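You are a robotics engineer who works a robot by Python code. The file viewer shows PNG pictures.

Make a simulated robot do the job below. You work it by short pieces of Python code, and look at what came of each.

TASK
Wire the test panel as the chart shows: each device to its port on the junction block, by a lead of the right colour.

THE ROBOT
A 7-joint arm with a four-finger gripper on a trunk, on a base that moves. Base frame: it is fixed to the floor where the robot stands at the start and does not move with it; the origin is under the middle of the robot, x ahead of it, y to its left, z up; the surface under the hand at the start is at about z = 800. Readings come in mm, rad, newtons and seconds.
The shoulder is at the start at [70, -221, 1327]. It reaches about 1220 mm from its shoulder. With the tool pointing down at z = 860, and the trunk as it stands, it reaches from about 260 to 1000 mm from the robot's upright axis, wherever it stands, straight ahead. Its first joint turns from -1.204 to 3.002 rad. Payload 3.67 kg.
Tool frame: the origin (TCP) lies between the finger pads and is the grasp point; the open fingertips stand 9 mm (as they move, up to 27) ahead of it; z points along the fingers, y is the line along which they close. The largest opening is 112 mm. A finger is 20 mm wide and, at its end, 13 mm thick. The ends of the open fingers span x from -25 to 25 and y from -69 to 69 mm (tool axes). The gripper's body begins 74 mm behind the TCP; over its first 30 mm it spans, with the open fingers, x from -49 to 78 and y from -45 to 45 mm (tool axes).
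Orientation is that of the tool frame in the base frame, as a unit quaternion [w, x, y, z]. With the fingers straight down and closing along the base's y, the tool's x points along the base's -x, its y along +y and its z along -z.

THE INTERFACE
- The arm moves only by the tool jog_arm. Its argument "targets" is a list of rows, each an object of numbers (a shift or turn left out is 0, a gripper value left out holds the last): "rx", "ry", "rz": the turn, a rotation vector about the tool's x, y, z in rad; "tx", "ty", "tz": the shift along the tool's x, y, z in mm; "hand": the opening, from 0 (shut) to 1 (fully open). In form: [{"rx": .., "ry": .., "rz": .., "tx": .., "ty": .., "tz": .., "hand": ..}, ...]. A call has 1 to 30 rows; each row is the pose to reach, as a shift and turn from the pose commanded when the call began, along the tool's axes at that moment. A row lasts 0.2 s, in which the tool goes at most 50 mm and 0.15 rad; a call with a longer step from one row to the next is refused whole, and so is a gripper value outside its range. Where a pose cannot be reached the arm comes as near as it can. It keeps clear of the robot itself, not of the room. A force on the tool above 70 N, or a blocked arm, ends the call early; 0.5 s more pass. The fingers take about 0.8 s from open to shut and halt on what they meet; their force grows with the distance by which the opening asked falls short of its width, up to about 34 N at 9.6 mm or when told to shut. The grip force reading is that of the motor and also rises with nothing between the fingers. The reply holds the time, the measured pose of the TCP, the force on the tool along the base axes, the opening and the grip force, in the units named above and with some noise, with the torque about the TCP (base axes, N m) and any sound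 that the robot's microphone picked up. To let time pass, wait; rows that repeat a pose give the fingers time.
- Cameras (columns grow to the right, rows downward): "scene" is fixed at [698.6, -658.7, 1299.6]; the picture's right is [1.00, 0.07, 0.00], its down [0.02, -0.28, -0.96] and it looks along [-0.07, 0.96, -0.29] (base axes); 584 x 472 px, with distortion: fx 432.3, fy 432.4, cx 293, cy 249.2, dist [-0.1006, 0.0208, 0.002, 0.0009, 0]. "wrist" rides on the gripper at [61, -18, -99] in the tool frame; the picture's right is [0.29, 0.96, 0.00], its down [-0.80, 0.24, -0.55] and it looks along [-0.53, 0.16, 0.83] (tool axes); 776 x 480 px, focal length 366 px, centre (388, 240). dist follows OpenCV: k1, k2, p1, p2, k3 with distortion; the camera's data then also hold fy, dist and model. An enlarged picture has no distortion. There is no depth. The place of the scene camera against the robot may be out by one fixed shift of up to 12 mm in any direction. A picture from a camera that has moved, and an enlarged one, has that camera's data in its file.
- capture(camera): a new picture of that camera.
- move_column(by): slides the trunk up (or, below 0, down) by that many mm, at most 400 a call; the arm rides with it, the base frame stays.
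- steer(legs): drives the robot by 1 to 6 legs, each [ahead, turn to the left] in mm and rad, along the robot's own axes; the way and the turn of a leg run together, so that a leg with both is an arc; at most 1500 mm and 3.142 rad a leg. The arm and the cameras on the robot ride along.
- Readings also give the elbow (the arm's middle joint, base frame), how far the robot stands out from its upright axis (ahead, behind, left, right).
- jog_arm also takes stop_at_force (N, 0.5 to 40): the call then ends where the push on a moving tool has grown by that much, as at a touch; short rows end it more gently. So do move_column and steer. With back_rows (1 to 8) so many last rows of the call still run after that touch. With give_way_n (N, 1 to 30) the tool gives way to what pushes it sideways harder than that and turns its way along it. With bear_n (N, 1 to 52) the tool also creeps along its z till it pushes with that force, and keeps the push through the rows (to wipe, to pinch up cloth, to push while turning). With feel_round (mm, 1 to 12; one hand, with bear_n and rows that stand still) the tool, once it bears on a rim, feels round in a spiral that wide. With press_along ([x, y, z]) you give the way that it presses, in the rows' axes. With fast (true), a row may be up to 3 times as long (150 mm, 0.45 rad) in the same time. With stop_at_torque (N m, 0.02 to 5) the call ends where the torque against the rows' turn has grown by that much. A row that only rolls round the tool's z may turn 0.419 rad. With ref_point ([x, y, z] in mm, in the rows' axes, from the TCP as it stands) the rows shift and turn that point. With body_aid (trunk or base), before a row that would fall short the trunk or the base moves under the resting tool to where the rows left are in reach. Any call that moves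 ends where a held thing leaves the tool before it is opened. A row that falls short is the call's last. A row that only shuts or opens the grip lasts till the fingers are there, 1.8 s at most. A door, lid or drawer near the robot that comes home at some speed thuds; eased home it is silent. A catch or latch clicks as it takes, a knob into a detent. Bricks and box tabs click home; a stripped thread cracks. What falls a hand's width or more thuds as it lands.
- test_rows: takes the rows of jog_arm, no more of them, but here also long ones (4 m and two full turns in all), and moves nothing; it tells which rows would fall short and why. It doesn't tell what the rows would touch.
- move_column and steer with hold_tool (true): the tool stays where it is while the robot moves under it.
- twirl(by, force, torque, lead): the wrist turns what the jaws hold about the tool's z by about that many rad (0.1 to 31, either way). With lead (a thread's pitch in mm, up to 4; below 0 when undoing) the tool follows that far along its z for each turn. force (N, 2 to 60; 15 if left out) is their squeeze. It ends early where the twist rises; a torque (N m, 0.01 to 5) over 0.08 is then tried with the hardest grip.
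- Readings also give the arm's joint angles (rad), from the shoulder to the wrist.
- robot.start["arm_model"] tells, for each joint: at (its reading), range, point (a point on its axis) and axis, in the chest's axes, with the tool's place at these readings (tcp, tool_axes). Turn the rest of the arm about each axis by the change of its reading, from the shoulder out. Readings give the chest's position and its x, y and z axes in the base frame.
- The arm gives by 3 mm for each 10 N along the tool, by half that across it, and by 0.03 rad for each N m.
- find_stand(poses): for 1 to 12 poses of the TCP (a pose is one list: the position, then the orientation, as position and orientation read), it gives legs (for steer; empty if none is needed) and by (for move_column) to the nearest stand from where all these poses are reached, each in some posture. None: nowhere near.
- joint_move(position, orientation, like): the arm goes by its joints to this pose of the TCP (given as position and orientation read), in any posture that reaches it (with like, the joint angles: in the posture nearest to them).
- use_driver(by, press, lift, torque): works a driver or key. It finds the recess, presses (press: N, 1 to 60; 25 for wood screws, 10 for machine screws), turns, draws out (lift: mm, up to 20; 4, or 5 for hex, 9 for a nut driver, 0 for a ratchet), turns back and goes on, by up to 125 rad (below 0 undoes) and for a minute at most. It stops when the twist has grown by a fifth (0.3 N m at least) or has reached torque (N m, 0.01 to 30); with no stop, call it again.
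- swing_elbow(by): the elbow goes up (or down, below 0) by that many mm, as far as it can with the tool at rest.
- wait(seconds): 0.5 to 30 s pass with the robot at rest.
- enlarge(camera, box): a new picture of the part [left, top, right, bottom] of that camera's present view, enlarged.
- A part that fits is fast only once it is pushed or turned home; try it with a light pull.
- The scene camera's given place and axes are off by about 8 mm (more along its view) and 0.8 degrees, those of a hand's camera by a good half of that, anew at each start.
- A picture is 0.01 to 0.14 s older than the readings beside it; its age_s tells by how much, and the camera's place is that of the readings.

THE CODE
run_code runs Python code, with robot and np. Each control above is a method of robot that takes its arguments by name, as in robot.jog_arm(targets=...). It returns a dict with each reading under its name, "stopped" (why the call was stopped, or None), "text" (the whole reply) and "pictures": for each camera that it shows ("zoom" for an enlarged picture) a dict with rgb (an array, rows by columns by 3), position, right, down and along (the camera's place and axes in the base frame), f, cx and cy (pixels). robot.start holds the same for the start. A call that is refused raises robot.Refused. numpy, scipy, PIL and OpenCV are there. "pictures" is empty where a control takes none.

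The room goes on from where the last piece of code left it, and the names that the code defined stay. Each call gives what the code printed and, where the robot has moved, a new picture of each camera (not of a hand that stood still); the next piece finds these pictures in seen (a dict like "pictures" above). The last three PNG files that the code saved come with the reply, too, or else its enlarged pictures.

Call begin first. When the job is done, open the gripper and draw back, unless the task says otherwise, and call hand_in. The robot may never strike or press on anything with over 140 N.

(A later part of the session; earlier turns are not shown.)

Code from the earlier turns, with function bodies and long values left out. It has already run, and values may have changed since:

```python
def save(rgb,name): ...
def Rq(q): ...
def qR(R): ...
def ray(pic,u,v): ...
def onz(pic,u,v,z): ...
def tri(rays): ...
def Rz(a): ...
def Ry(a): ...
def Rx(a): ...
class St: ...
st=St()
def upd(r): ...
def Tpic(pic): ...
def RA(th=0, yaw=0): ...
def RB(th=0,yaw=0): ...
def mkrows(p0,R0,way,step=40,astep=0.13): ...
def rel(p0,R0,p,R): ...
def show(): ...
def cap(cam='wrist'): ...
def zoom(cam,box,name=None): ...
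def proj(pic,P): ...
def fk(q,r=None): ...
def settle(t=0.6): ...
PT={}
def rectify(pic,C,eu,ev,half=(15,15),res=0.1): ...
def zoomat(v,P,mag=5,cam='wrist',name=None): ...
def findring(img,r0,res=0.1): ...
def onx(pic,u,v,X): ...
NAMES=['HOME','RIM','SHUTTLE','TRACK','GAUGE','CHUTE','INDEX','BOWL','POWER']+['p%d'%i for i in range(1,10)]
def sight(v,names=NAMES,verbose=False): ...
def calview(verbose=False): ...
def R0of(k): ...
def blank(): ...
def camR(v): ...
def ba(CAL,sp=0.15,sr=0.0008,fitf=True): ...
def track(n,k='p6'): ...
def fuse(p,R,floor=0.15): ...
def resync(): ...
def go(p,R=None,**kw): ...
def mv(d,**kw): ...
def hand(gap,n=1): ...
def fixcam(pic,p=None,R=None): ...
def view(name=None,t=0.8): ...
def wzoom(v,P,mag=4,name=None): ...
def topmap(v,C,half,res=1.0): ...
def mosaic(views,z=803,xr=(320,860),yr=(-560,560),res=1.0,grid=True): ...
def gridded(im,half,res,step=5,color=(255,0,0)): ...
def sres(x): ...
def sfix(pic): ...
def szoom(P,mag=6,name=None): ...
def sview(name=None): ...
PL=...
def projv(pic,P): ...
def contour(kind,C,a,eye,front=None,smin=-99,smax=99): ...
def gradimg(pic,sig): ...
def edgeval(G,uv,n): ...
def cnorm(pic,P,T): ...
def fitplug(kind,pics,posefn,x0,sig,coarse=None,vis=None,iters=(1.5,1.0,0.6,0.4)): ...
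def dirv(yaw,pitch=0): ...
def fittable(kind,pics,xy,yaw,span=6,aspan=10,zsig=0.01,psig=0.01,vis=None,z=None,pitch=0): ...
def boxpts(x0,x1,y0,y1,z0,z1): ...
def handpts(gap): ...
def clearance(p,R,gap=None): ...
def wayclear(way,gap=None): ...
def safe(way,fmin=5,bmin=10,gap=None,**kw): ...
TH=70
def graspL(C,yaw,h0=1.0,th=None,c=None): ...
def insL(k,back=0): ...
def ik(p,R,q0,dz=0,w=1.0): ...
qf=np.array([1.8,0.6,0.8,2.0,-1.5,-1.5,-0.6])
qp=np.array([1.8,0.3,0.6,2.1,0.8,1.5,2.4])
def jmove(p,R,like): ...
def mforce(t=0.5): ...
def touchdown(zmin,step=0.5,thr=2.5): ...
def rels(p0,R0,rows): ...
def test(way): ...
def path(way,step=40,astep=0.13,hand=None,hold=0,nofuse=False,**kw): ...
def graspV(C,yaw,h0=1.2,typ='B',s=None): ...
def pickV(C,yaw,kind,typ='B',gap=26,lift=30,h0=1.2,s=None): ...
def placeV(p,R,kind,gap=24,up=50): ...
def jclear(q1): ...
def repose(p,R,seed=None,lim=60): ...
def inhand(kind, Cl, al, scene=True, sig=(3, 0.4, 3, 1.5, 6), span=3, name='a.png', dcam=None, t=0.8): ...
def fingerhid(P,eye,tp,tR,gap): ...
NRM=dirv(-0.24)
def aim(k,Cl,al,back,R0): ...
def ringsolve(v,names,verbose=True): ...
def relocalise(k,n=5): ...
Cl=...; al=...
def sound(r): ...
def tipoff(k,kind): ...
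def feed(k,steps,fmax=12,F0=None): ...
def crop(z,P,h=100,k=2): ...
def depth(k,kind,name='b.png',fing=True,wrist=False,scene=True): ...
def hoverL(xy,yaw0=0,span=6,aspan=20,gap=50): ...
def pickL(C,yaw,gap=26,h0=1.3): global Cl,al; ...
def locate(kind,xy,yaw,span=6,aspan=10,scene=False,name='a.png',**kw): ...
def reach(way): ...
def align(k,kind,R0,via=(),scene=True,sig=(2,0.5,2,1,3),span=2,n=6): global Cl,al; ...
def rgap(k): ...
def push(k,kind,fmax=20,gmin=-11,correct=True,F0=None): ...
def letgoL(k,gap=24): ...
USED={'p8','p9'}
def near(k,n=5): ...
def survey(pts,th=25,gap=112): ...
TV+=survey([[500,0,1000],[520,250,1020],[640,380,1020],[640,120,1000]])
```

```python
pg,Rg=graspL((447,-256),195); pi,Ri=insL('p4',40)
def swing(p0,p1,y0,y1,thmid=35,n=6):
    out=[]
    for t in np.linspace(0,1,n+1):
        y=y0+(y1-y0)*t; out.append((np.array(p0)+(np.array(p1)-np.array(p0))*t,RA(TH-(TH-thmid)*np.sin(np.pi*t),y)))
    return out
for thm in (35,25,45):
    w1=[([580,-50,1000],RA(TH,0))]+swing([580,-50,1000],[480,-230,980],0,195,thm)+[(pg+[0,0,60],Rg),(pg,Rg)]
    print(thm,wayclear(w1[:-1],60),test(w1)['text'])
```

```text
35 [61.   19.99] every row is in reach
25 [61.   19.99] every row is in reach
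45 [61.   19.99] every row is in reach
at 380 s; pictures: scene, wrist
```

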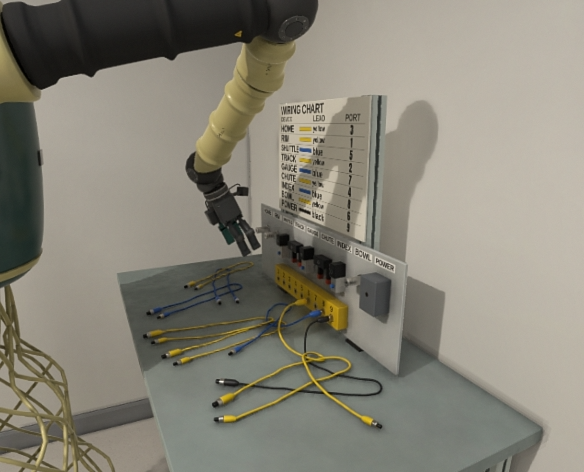

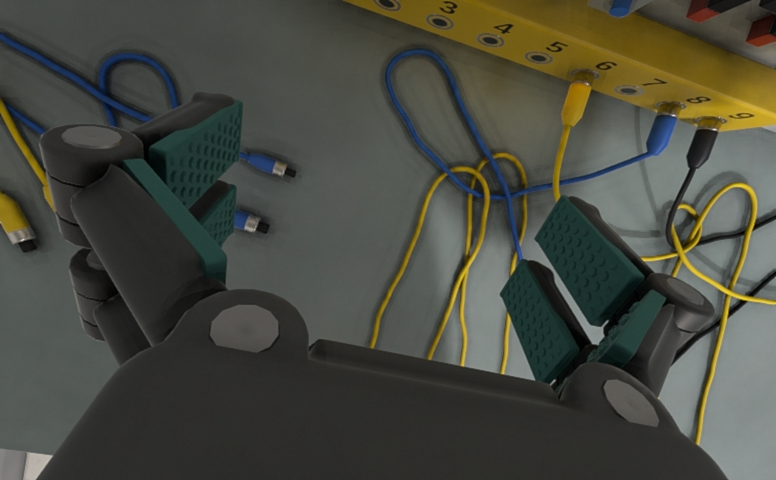

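```python
w1=[([580,-50,1000],RA(TH,0))]+swing([580,-50,1000],[450,-250,960],0,195,35)
ok=safe(w1,gap=60,astep=0.1); show(); print(fk(st.q)[2])
```

```text
p [ 450.22 -248.39  959.8 ] z [-0.91 -0.24 -0.35] x [-0.34 -0.09  0.94] F [0.29 1.1  0.  ] gap 60.4 gf 0.1 q [ 1.62  0.66  0.8   1.84 -0.85 -1.75  0.68] t 390.4
[[  70.25 -136.51 1360.27]
 [  70.28 -221.81 1360.26]
 [ 193.28 -317.51 1366.62]
 [ 497.77 -520.19 1357.09]
 [ 568.74 -427.41 1250.84]
 [ 650.78 -195.96 1035.8 ]
 [ 600.92 -209.4  1016.86]]
at 390 s; pictures: scene, wrist
```

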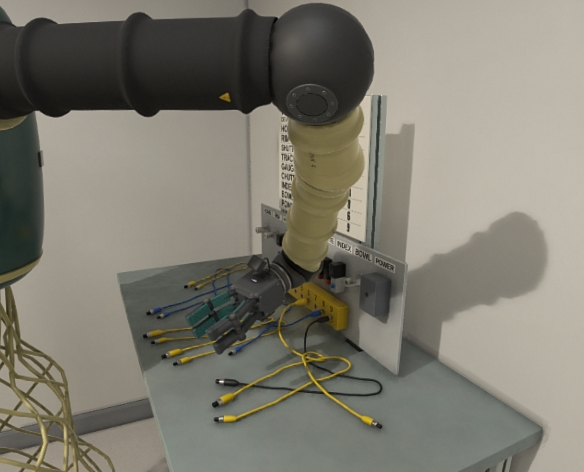

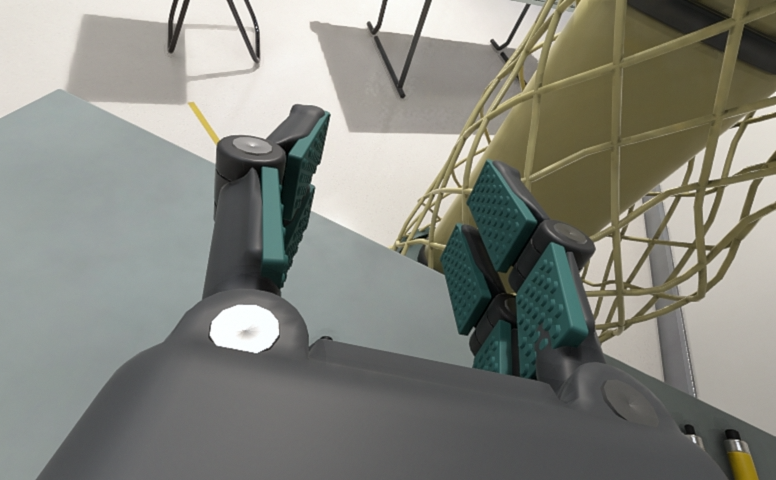

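```python
def hoverL(xy,yaw0=0,span=6,aspan=20,gap=50,h=60,back=10):
    pg,Rg=graspL(xy,yaw0)
    if not safe([(pg+[0,0,h]-back*dirv(yaw0),Rg)],gap=gap,step=25): return None
    return locate('L',xy,yaw0,span=span,aspan=aspan)
res=hoverL((447,-256),195,span=10,aspan=17,gap=60,h=45,back=0); show()
```

```text
plug [ 447.23 -255.48  197.15  806.9     0.  ] sd [0.06 0.06 0.19 0.01 0.01] GOOD
p [ 484.08 -246.35  878.2 ] z [-0.91 -0.24 -0.35] x [-0.33 -0.09  0.94] F [ 0.6   1.04 -0.1 ] gap 60.4 gf 0.0 q [ 1.51  0.57  0.79  1.64 -0.88 -1.73  0.58] t 392.5
at 393 s; pictures: scene, wrist, a.png
```

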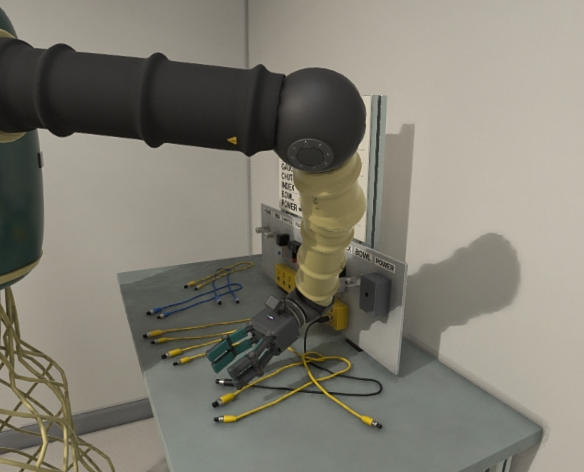

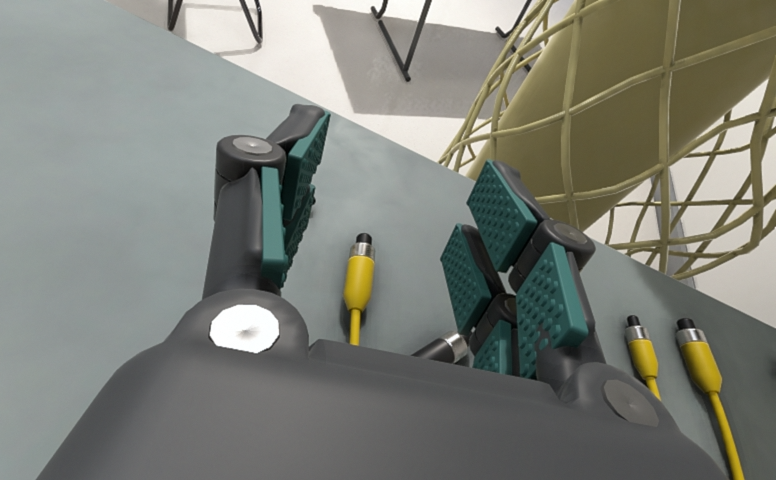

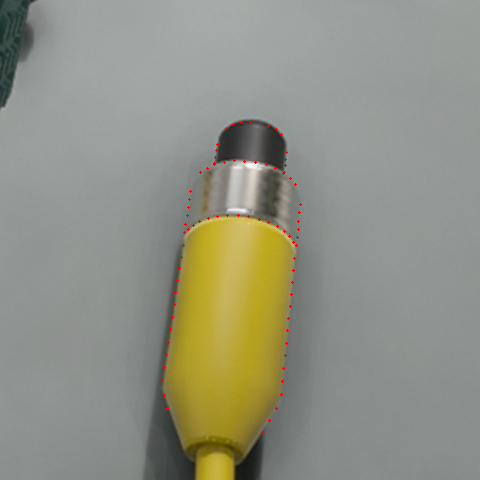

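```python
C,yaw=res
if reach([graspL(C,yaw)]) and pickL(C,yaw):
    way=[(st.cp+[-10,0,50],None)]+swing(st.cp+[-10,0,50],[620,-20,920],yaw,0,35)[1:]
    ok=safe(way,step=25,astep=0.1,stop_at_force=5); show()
z=szoom([620,-130,850],2.2,'b.png')
```

```text
down [-0.19 -0.27 -0.55]
closed [ 0.02 -0.31  0.21] 13.6 33.7
lifted [-0.43 -0.02 -0.38] 13.6
p [619.34 -19.48 918.9 ] z [ 0.94 -0.   -0.34] x [0.34 0.   0.94] F [ 0.62 -0.93  0.3 ] gap 14.0 gf 33.8 q [1.58 0.21 0.63 2.15 0.05 1.74 2.48] t 414.5
at 414 s; pictures: scene, wrist, b.png
```

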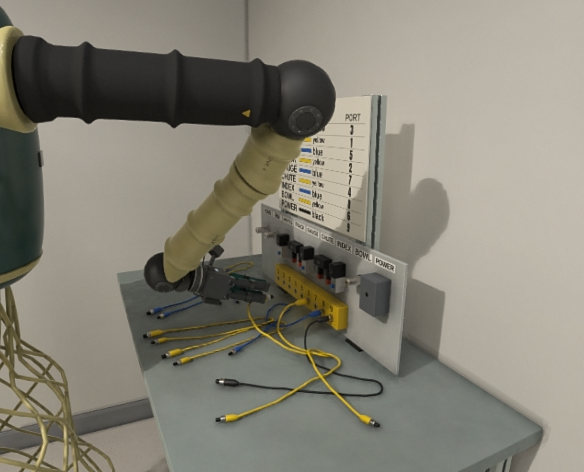

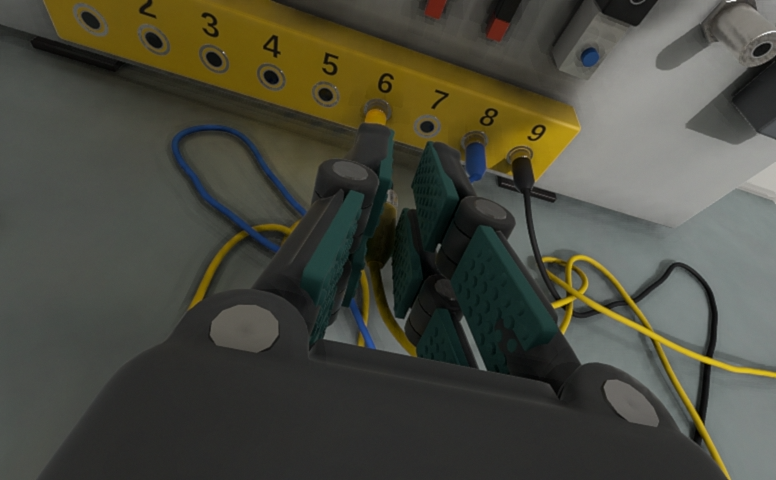

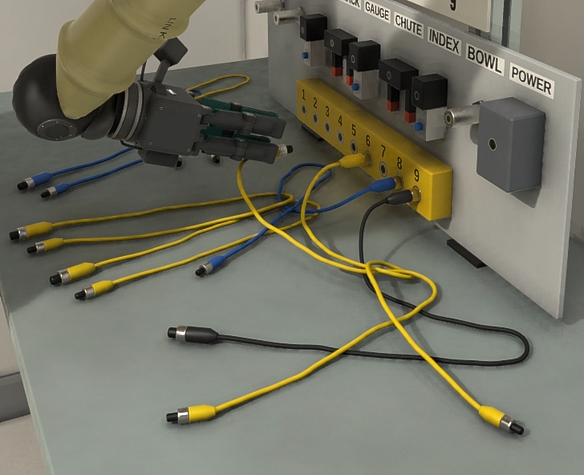

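```python
def align(k,kind,R0,via=(),scene=True,sig=(2,0.15,2,0.2,3),span=3,n=7,pre=30):
    global Cl,al
    al0=al.copy(); al0[1]=0; al0/=np.linalg.norm(al0); Cl=Cl.copy(); Cl[1]=0.0
    p,R=aim(k,Cl,al0,PL[kind]['ln']+6,R0)
    if not safe(list(via)+[(p-pre*NRM,R),(p,R)],step=20,stop_at_force=5): return False
    relocalise(k,n); Cl,al=inhand(kind,Cl,al0,sig=sig,span=span,t=0,scene=scene)
    print('Cl',Cl,'al',al,'tip off',tipoff(k,kind),'axis',(st.cR@al).round(3)); return True
align('p4','L',RA(TH,-0.24),via=[([640,64,905],RA(TH,0))])
```

```text
ring p2 [ 0.77 -0.15] 5.14 0.07 True
  ring p7 [1.49 1.14] 5.19 0.07 True
  ring p1 [ 0.86 -0.42] 5.14 0.06 True
  pose corr [ 0.28  0.68  0.08 -3.2  -0.01  3.39] sd [0.1  0.22 0.12 1.36 1.49 1.44] n 3
inhand d(along,left,up,yaw,pitch) [-0.41  0.11  0.84  0.73 -1.66] sd [0.12 0.08 0.11 0.25 0.67]
Cl [-11.7   -0.11  43.24] al [ 0.31 -0.01  0.95] tip off [-5.91  1.43  0.63] axis [ 1.    0.01 -0.03]
at 422 s; pictures: scene, wrist, a.png
```

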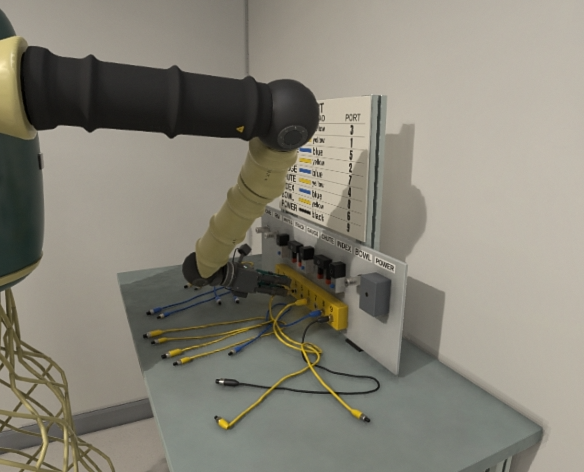

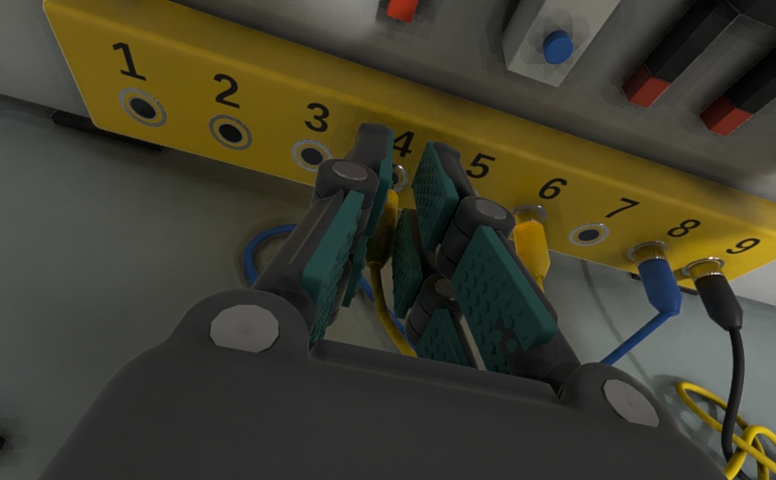

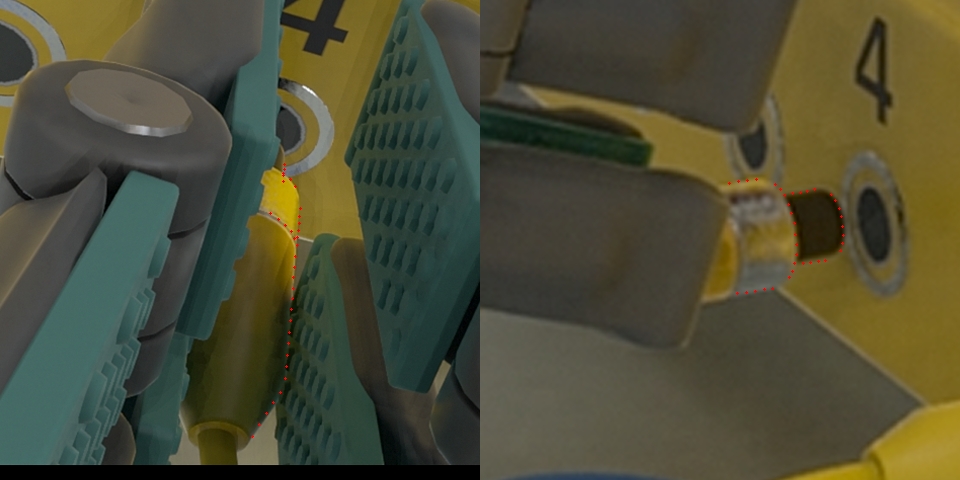

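```python
if push('p4','L'): letgoL('p4'); USED.add('p4')
TV=survey([[620,-60,1000],[640,-220,1000],[520,-200,980],[500,30,980]])
save(mosaic(TV,yr=(-460,260),res=0.75),'a.png')
```

```text
9.5:(0.4,0.1,-0.2) 8.0:(-1.7,1.0,-2.3) 6.5:(-2.2,1.9,-3.5) 5.0:(-3.8,2.6,-3.4) 3.5:(-6.1,1.9,-3.0) 2.0:(-7.0,2.3,-3.3) 0.5:(-8.2,3.0,-2.9) -1.0:(-10.5,1.8,-3.3) -2.5:(-8.6,2.7,-3.4) -4.0:(-9.0,2.2,-3.2)['heard: snap'] -5.5:(-11.4,2.4,-2.8) -2.5:(-4.6,3.2,-3.8) 0.5:(-0.1,3.7,-4.2) 2.1:(4.4,4.3,-4.9) -0.9:(-1.5,4.8,-3.6) -3.0:(-7.7,2.9,-3.0) -1.5:(-3.8,3.2,-3.8)
SNAPPED, pull 4.4
p4 true gap [-0.39  0.    0.08  0.03 -0.27] sd [0.16 0.05 0.15 0.3  0.43]
at 455 s; pictures: scene, wrist, b.png, a.png
```

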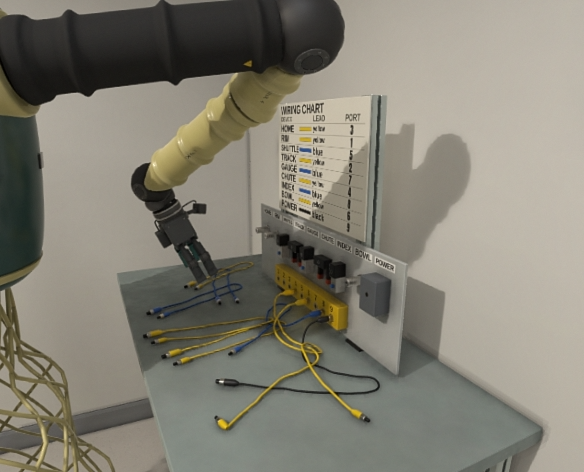

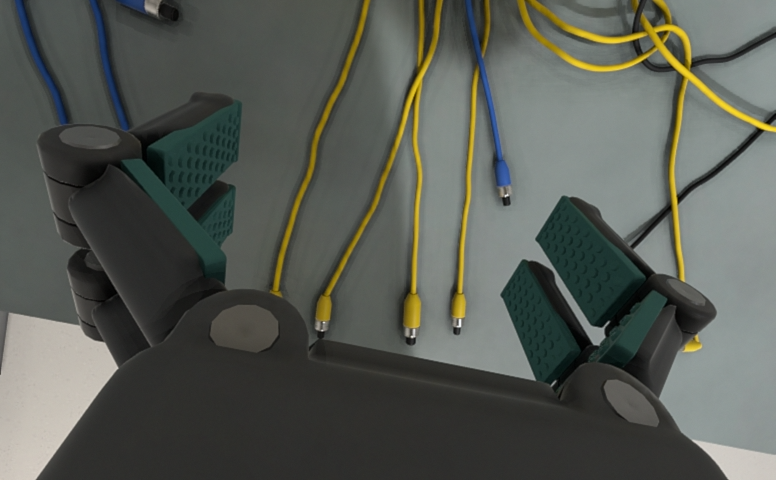

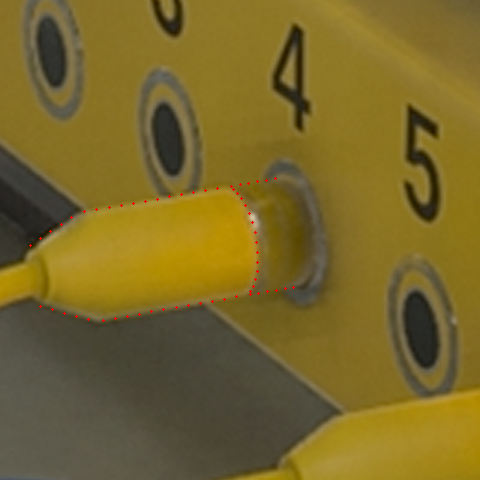

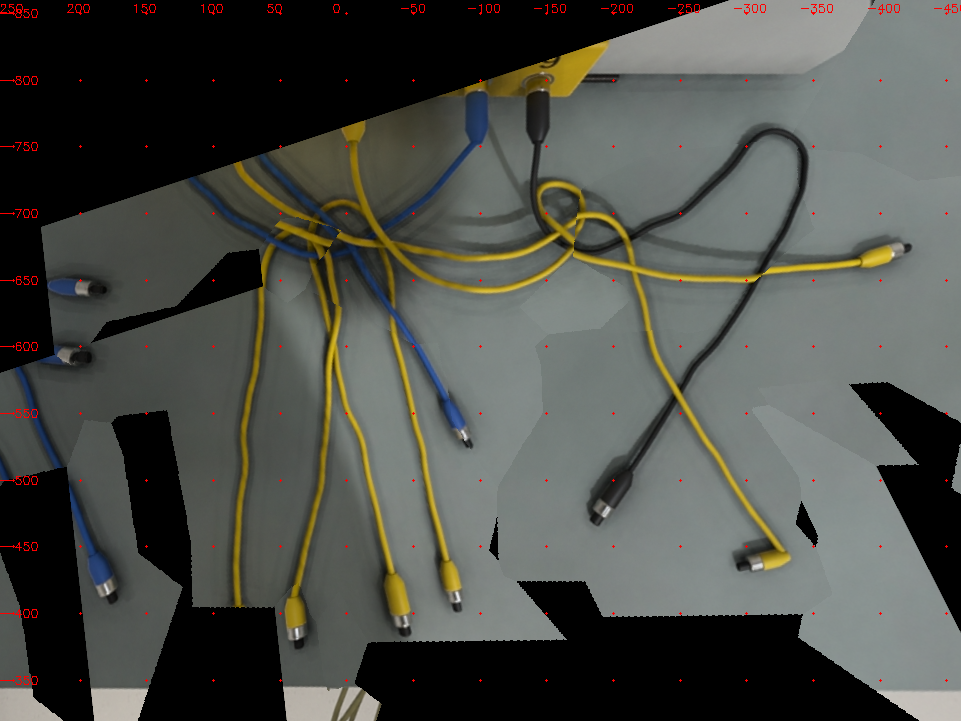

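```python
p,R=graspV((592.5,199.4),-95,s=2)
if safe([([560,150,960],RA(0,0)),(p+[0,0,70],R)],gap=70):
    C,yaw=locate('L',(592.5,199.4),-95,span=6,aspan=10); show()
    if st.good and pickV(C,yaw,'L',gap=24,s=2,lift=20):
        ps,Rs=graspV((618,112),-40,s=2)
        if safe([([585,160,850],RB(0,-60)),(ps+[0,0,20],Rs)],step=15,astep=0.1): placeV(ps,Rs,'L',gap=26,up=70)
        hand(70,3)
```

```text
plug [593.16 200.74 -96.11 806.9    0.  ] sd [0.06 0.05 0.18 0.01 0.01] GOOD
p [594.11 200.62 898.4 ] z [ 0. -0. -1.] x [ 0.09  1.   -0.  ] F [-0.57  0.21  0.2 ] gap 70.0 gf 0.1 q [1.58 0.06 1.06 1.7  1.51 1.07 0.17] t 459.1
down F [-0.55  0.05 -0.28] [0.26 0.19 0.29]
gap 13.7 gf 33.2 F [ 0.12 -0.08  0.39]
lifted gap 13.4 F [-0.01  0.26 -0.53]
place F [-0.39  0.02 -0.76] [ 0.09  0.04 -0.37]
at 475 s; pictures: scene, wrist, a.png
```

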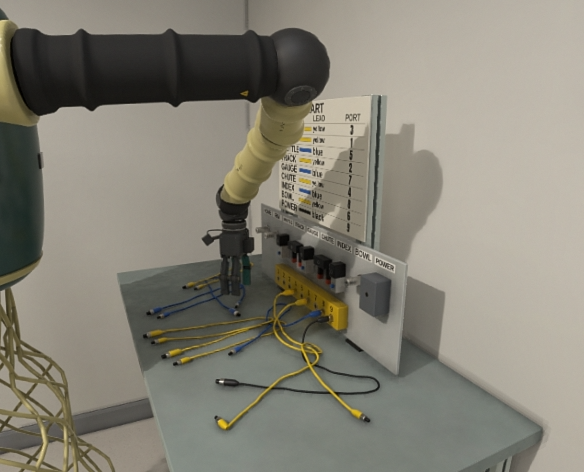

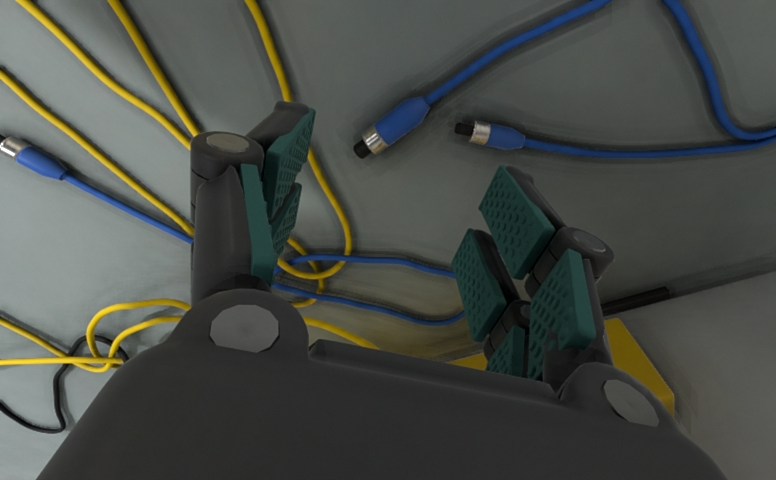

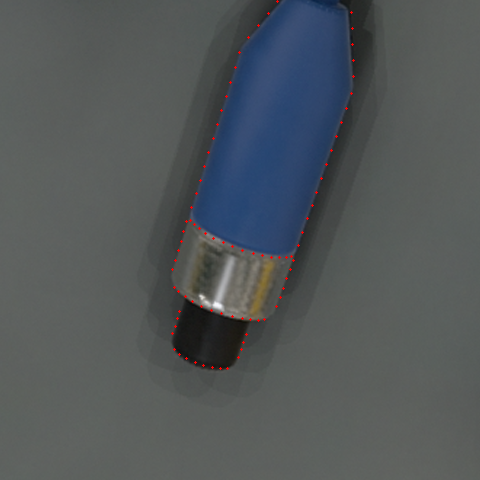

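```python
def frompix(ring,tail,z=807,v=None):
    v=v or fixcam(Tpic(seen['wrist'])); a=onz(v,*ring,z); b=onz(v,*tail,z)
    return a[:2],np.degrees(np.arctan2(*(a-b)[1::-1]))
xy,y=frompix((368,146),(428,101)); print(xy,y)
xs,ys=frompix((475,131),(524,142)); print(xs,ys)
C,yaw=locate('L',xy,y); Cs,yaws=locate('S',xs,ys,name='b.png')
pg,Rg=graspL(C,yaw)
for q0 in (qf,qp):
    q,e,m=ik(pg,Rg,q0); print(q,e,m)
way=[(st.cp+[0,0,50],RB(0,-120)),(st.cp+[0,0,50],RB(0,-200)),(pg+[0,0,90],RA(35,yaw)),(pg+[0,0,50],Rg),(pg,Rg)]
print(test(way)['text'])
```

```text
[614.66 100.27] -76.33950962405902
[630.33 158.16] -125.65063004373677
plug [614.27 101.27 -76.62 806.9    0.  ] sd [0.06 0.05 0.17 0.01 0.01] GOOD
plug [ 630.02  155.9  -125.27  805.7    -0.  ] sd [0.06 0.05 0.21 0.01 0.01] GOOD
[ 1.39 -0.38  0.72  1.2  -1.64 -1.99 -0.16] 1.7061036085201966 0.020000000000157114
[ 1.39 -0.38  0.72  1.2   1.5   1.99  2.98] 1.7192051763937246 0.020000000000000073
every row is in reach
at 477 s; pictures: scene, wrist, a.png, b.png
```

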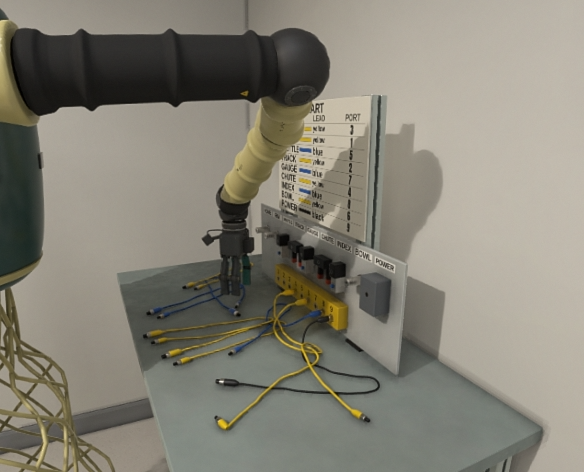

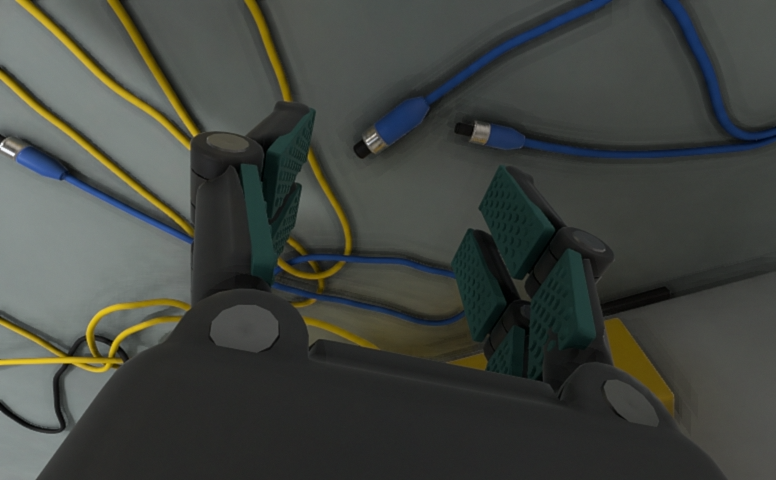

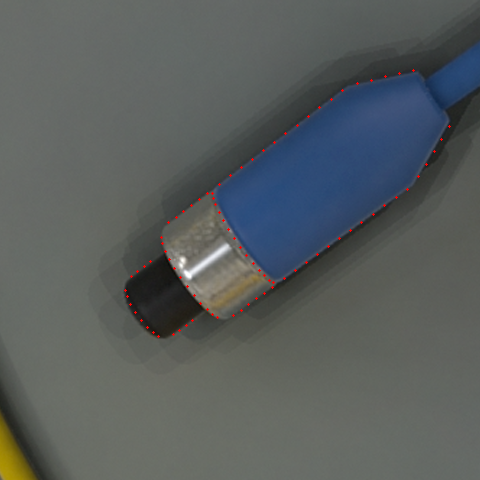

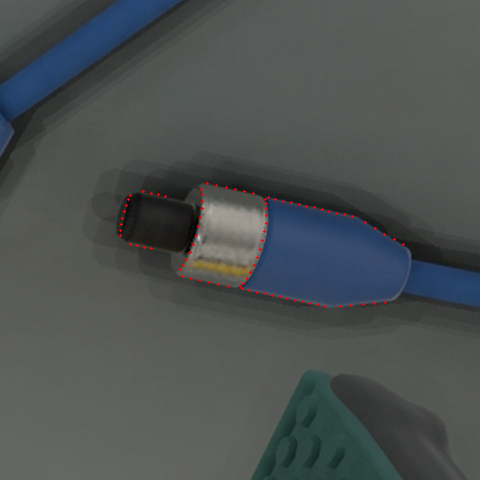

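```python
TH=68; CB=21.8
pg,Rg=graspL(C,yaw)
print(ik(pg,Rg,qp), st.r['trunk travel left (down, up)'])
way=[(st.cp+[-20,0,50],RB(0,-120)),(st.cp+[-30,0,50],RB(0,-200)),(pg+[0,0,80],RA(35,yaw)),(pg+[0,0,40],Rg)]
if reach(way+[(pg,Rg)]) and safe(way,gap=50): show(); C,yaw=locate('L',C[:2],yaw,span=3)
```

```text
(array([ 1.39, -0.36,  0.76,  1.21,  1.47,  1.99,  2.98]), np.float64(1.130974392276348), np.float64(0.02000000000000024)) [-805.0, 35.0]
p [604.05 137.84 872.4 ] z [ 0.21 -0.9  -0.38] x [ 0.09 -0.36  0.93] F [0.24 1.02 0.4 ] gap 49.1 gf 0.0 q [ 1.58 -0.41  0.7   1.33  1.67  1.9   3.01] t 485.2
plug [613.35 100.81 -76.59 806.9    0.  ] sd [0.06 0.06 0.18 0.01 0.01] GOOD
at 486 s; pictures: scene, wrist, a.png
```

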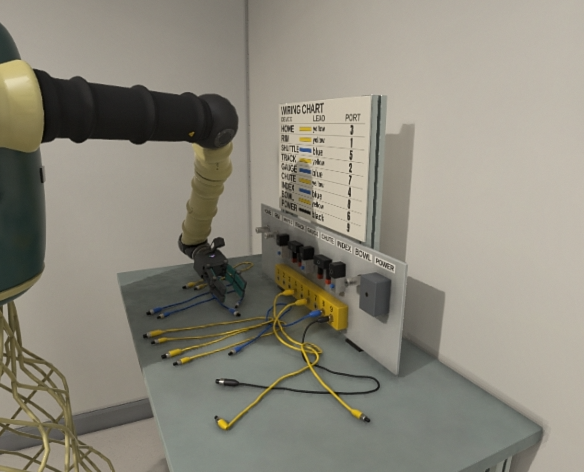

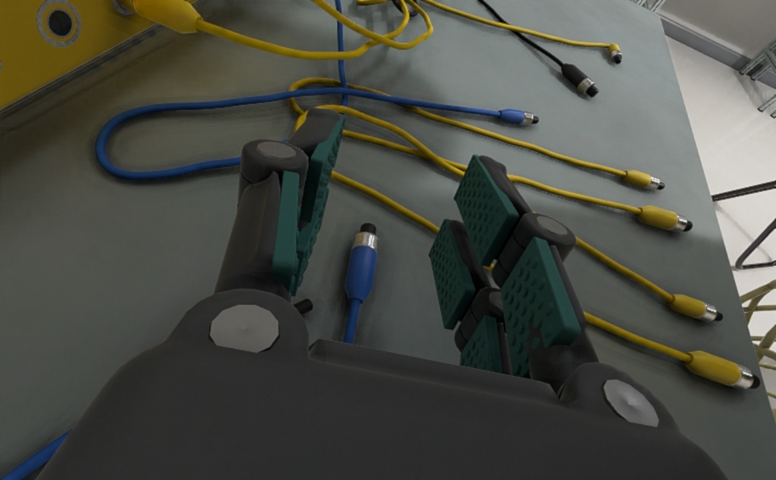

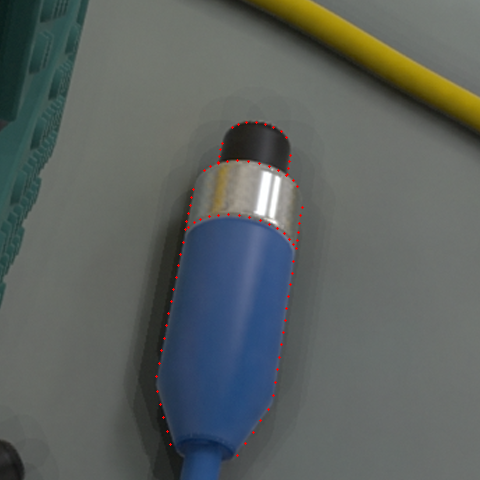

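```python
if reach([graspL(C,yaw)]) and pickL(C,yaw,gap=23):
    align('p5','L',RA(TH,-0.24),via=[(st.cp+[0,-10,30],None),([625,60,915],RA(TH,-25)),([670,27,910],RA(TH,0))],pre=20)
z=szoom([620,130,850],3,'b.png')
```

```text
down [0.42 0.01 0.22]
closed [ 0.29 -0.47  0.29] 13.5 33.9
lifted [ 0.24 -0.54  0.  ] 13.5
  ring p3 [0.53 0.97] 5.18 0.06 True
  ring p2 [0.39 0.97] 5.16 0.06 True
  pose corr [ 0.42  0.7   0.53  0.11 -0.08 -0.02] sd [0.4  0.22 0.4  1.4  1.5  1.4 ] n 2
inhand d(along,left,up,yaw,pitch) [ 0.51 -0.25  0.03  0.05 -1.16] sd [0.1  0.07 0.11 0.17 0.67]
Cl [-11.05   0.25  45.13] al [ 0.36 -0.    0.93] tip off [-4.84  0.67  0.7 ] axis [ 1.   -0.   -0.02]
at 504 s; pictures: scene, wrist, a.png, b.png
```

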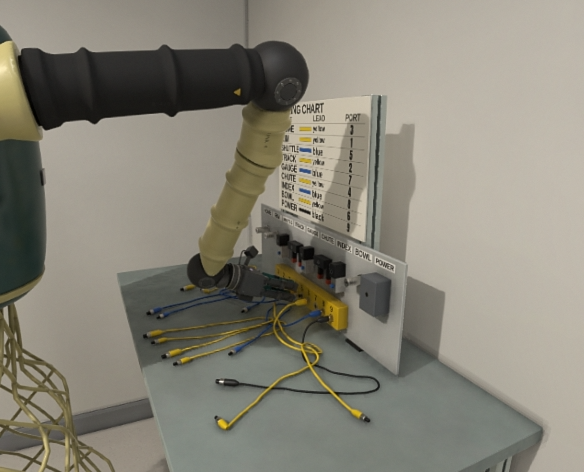

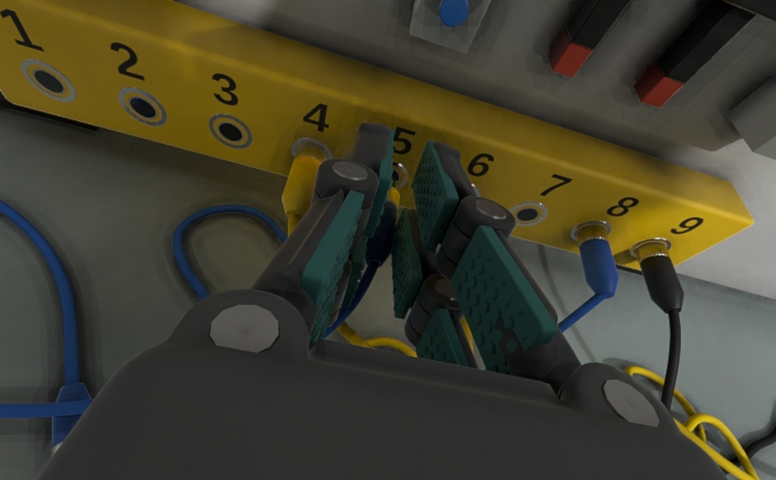

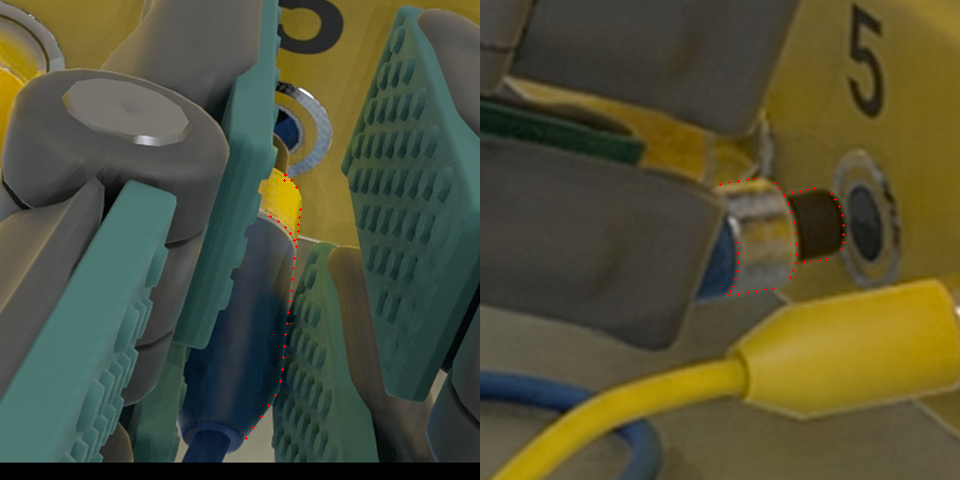

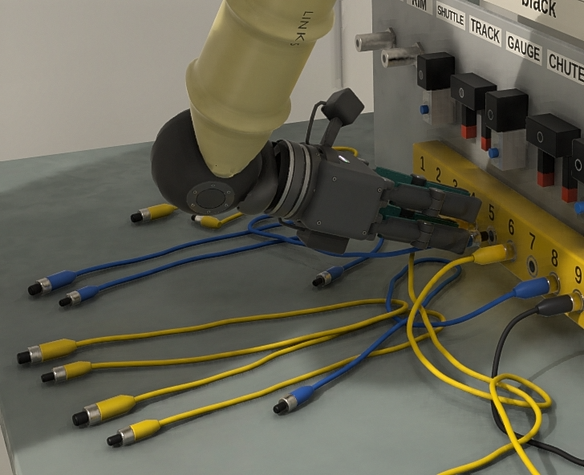

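```python
if push('p5','L'):
    letgoL('p5',gap=22); USED.add('p5')
    TV=survey([[630,100,1000],[660,300,1000],[660,450,1020],[540,330,1000],[500,150,980]])
    save(mosaic(TV,yr=(-120,600),res=0.75),'a.png')
```

```text
9.5:(-0.1,0.0,-0.0) 8.0:(-0.0,0.6,0.7) 6.5:(-2.2,-0.8,1.4) 5.0:(-3.2,-0.3,0.7) 3.5:(-4.8,0.0,1.1) 2.0:(-6.1,0.9,1.0) 0.5:(-8.5,-0.0,1.3) -1.0:(-9.6,-0.1,1.7) -2.5:(-11.8,0.4,1.7) -4.0:(-9.0,0.3,1.0)['heard: snap'] -5.5:(-9.6,0.6,1.3) -2.5:(-4.9,1.3,0.4) 0.5:(1.2,2.0,-2.9) 1.7:(3.1,1.3,-0.2) 2.3:(4.8,3.0,-3.0) -0.7:(-0.1,2.6,-0.0) -3.5:(-7.0,1.0,1.0) -2.0:(-2.4,1.6,1.0)
SNAPPED, pull 4.8
p5 true gap [-0.28 -0.   -0.51  0.02 -1.02] sd [0.16 0.05 0.18 0.3  0.5 ]
at 539 s; pictures: scene, wrist, b.png, a.png
```

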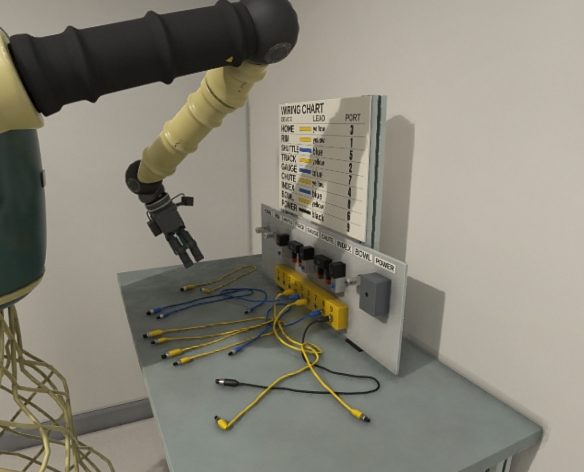

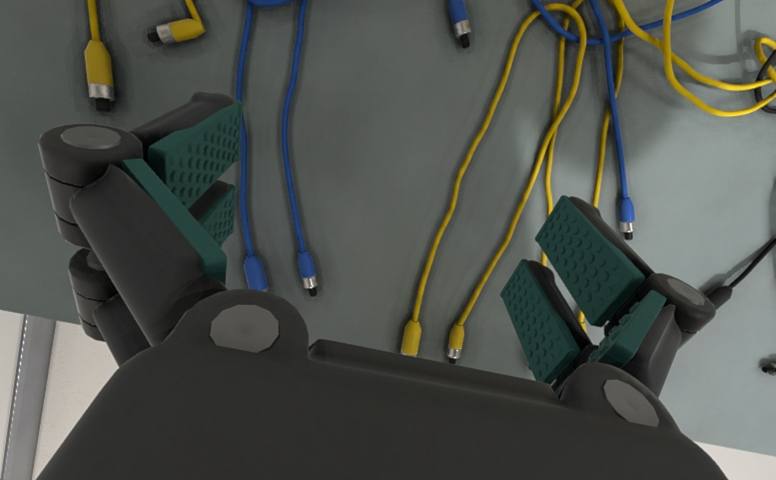

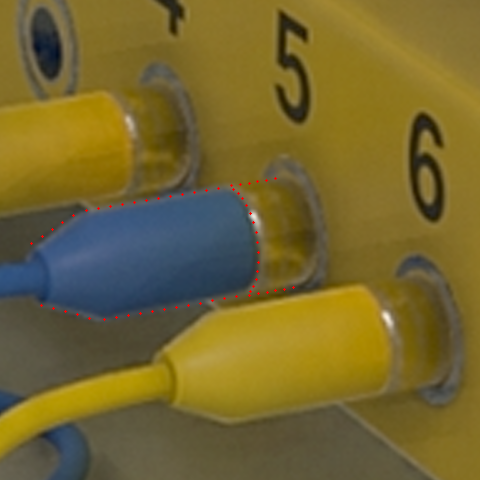

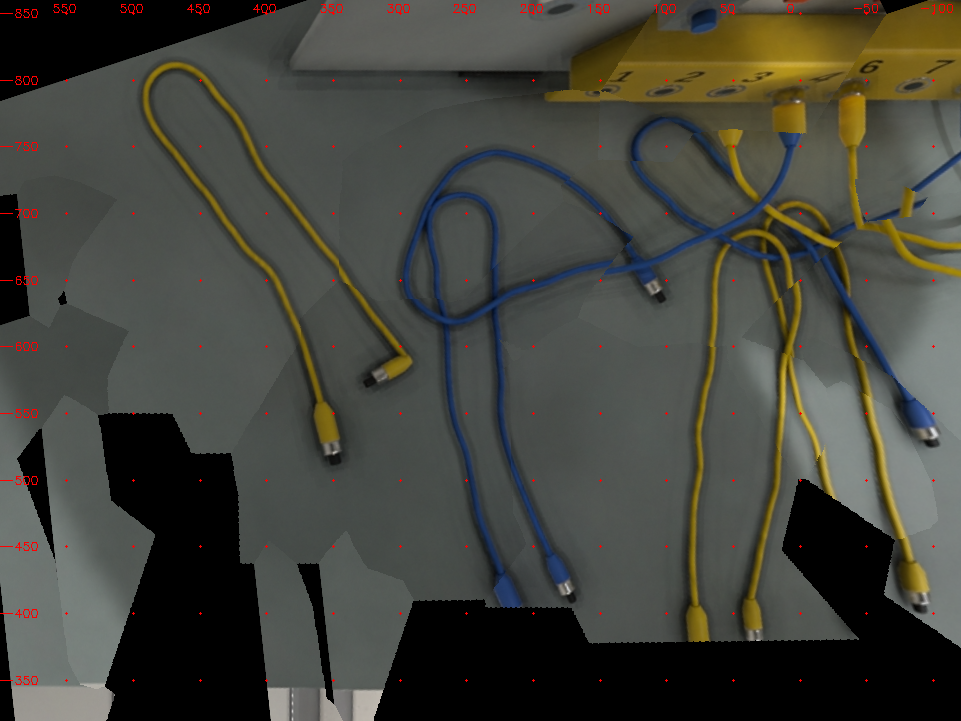

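```python
p,R=graspV((642,108),-147,s=0)
if safe([([560,120,960],RA(0,0)),(p+[0,0,80],R)],gap=70):
    C,yaw=locate('S',(642,108),-147,span=6,aspan=17); show()
```

```text
plug [ 642.03  107.06 -147.81  805.7     0.  ] sd [0.06 0.06 0.24 0.01 0.01] GOOD
p [642.   107.38 907.7 ] z [ 0.  0. -1.] x [0.84 0.55 0.  ] F [-0.17  0.91 -0.5 ] gap 69.7 gf 0.1 q [1.72 0.21 1.01 1.78 1.6  1.02 0.94] t 541.9
at 542 s; pictures: scene, wrist, a.png
```

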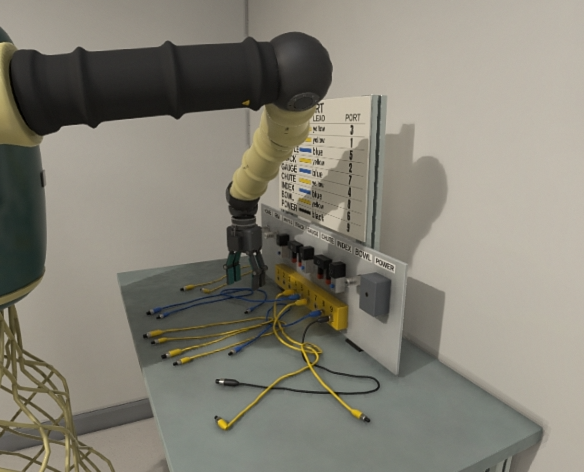

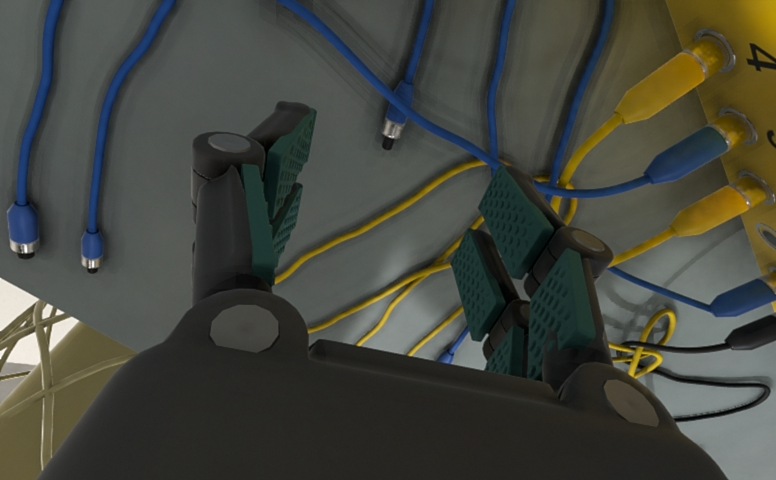

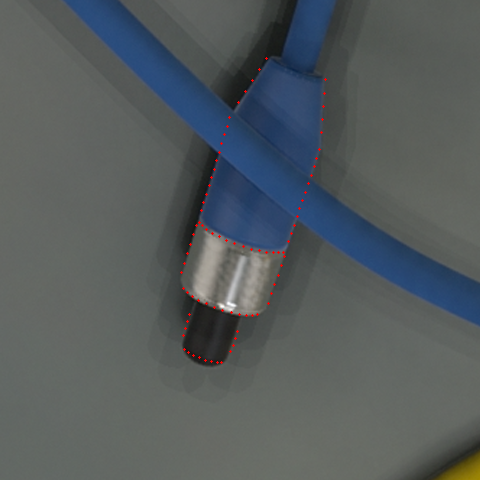

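```python
p0,R=graspV(C,yaw,s=-30,h0=7); p1,_=graspV(C,yaw,s=0,h0=7); p2,_=graspV(C,yaw,s=0,h0=1.2)
safe([(p0+[0,0,30],R)],gap=22,hold=2); settle(0.5); F0=mforce()
go(p0,R,step=6,nofuse=True,stop_at_force=4); print(mforce()-F0)
go(p1,R,step=5,nofuse=True,stop_at_force=4); print(mforce()-F0)
go(p2,R,step=2,nofuse=True,stop_at_force=4); print(mforce()-F0)
hand(0); print(mforce()-F0,st.gap)
z=szoom(C,6,'b.png')
```

```text
[-0.06  0.4   0.57]
[-0.26  0.29  0.17]
[-0.16 -0.04  0.43]
[-0.04 -0.02  0.5 ] 11.3
at 551 s; pictures: scene, wrist, b.png
```

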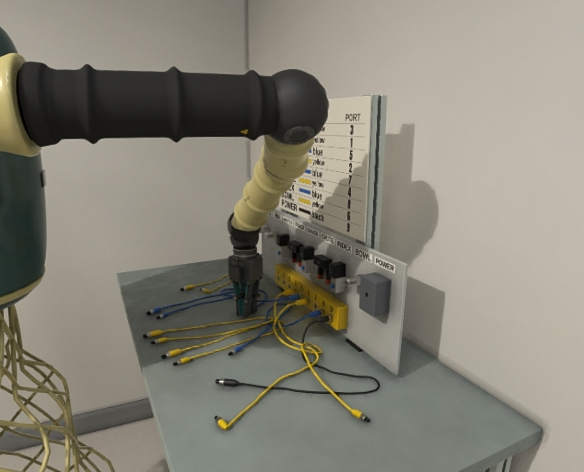

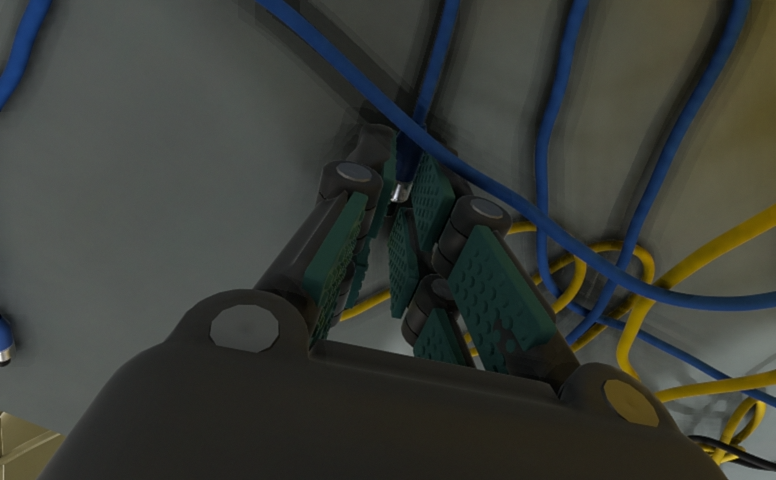

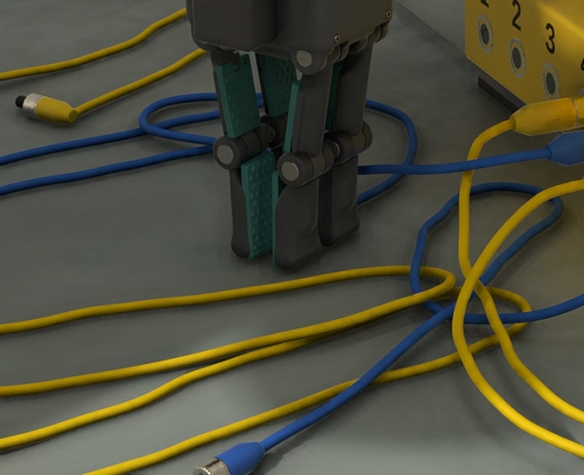

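```python
ps,Rs=graspV((470,128),-180,s=0)
if safe([(st.cp+[-8,-2,10],None),([580,115,840],RB(0,-175)),(ps+[0,0,12],Rs)],step=15,fmin=0.5,stop_at_force=4):
    placeV(ps,Rs,'S',gap=24,up=70)
    TV=survey([[560,150,1000],[620,250,1000],[480,200,980]])
    save(mosaic(TV,yr=(-120,500),res=0.75),'a.png')
```

```text
place F [ 0.27 -0.12 -0.36] [ 0.04 -0.08  0.21]
at 571 s; pictures: scene, wrist, a.png
```

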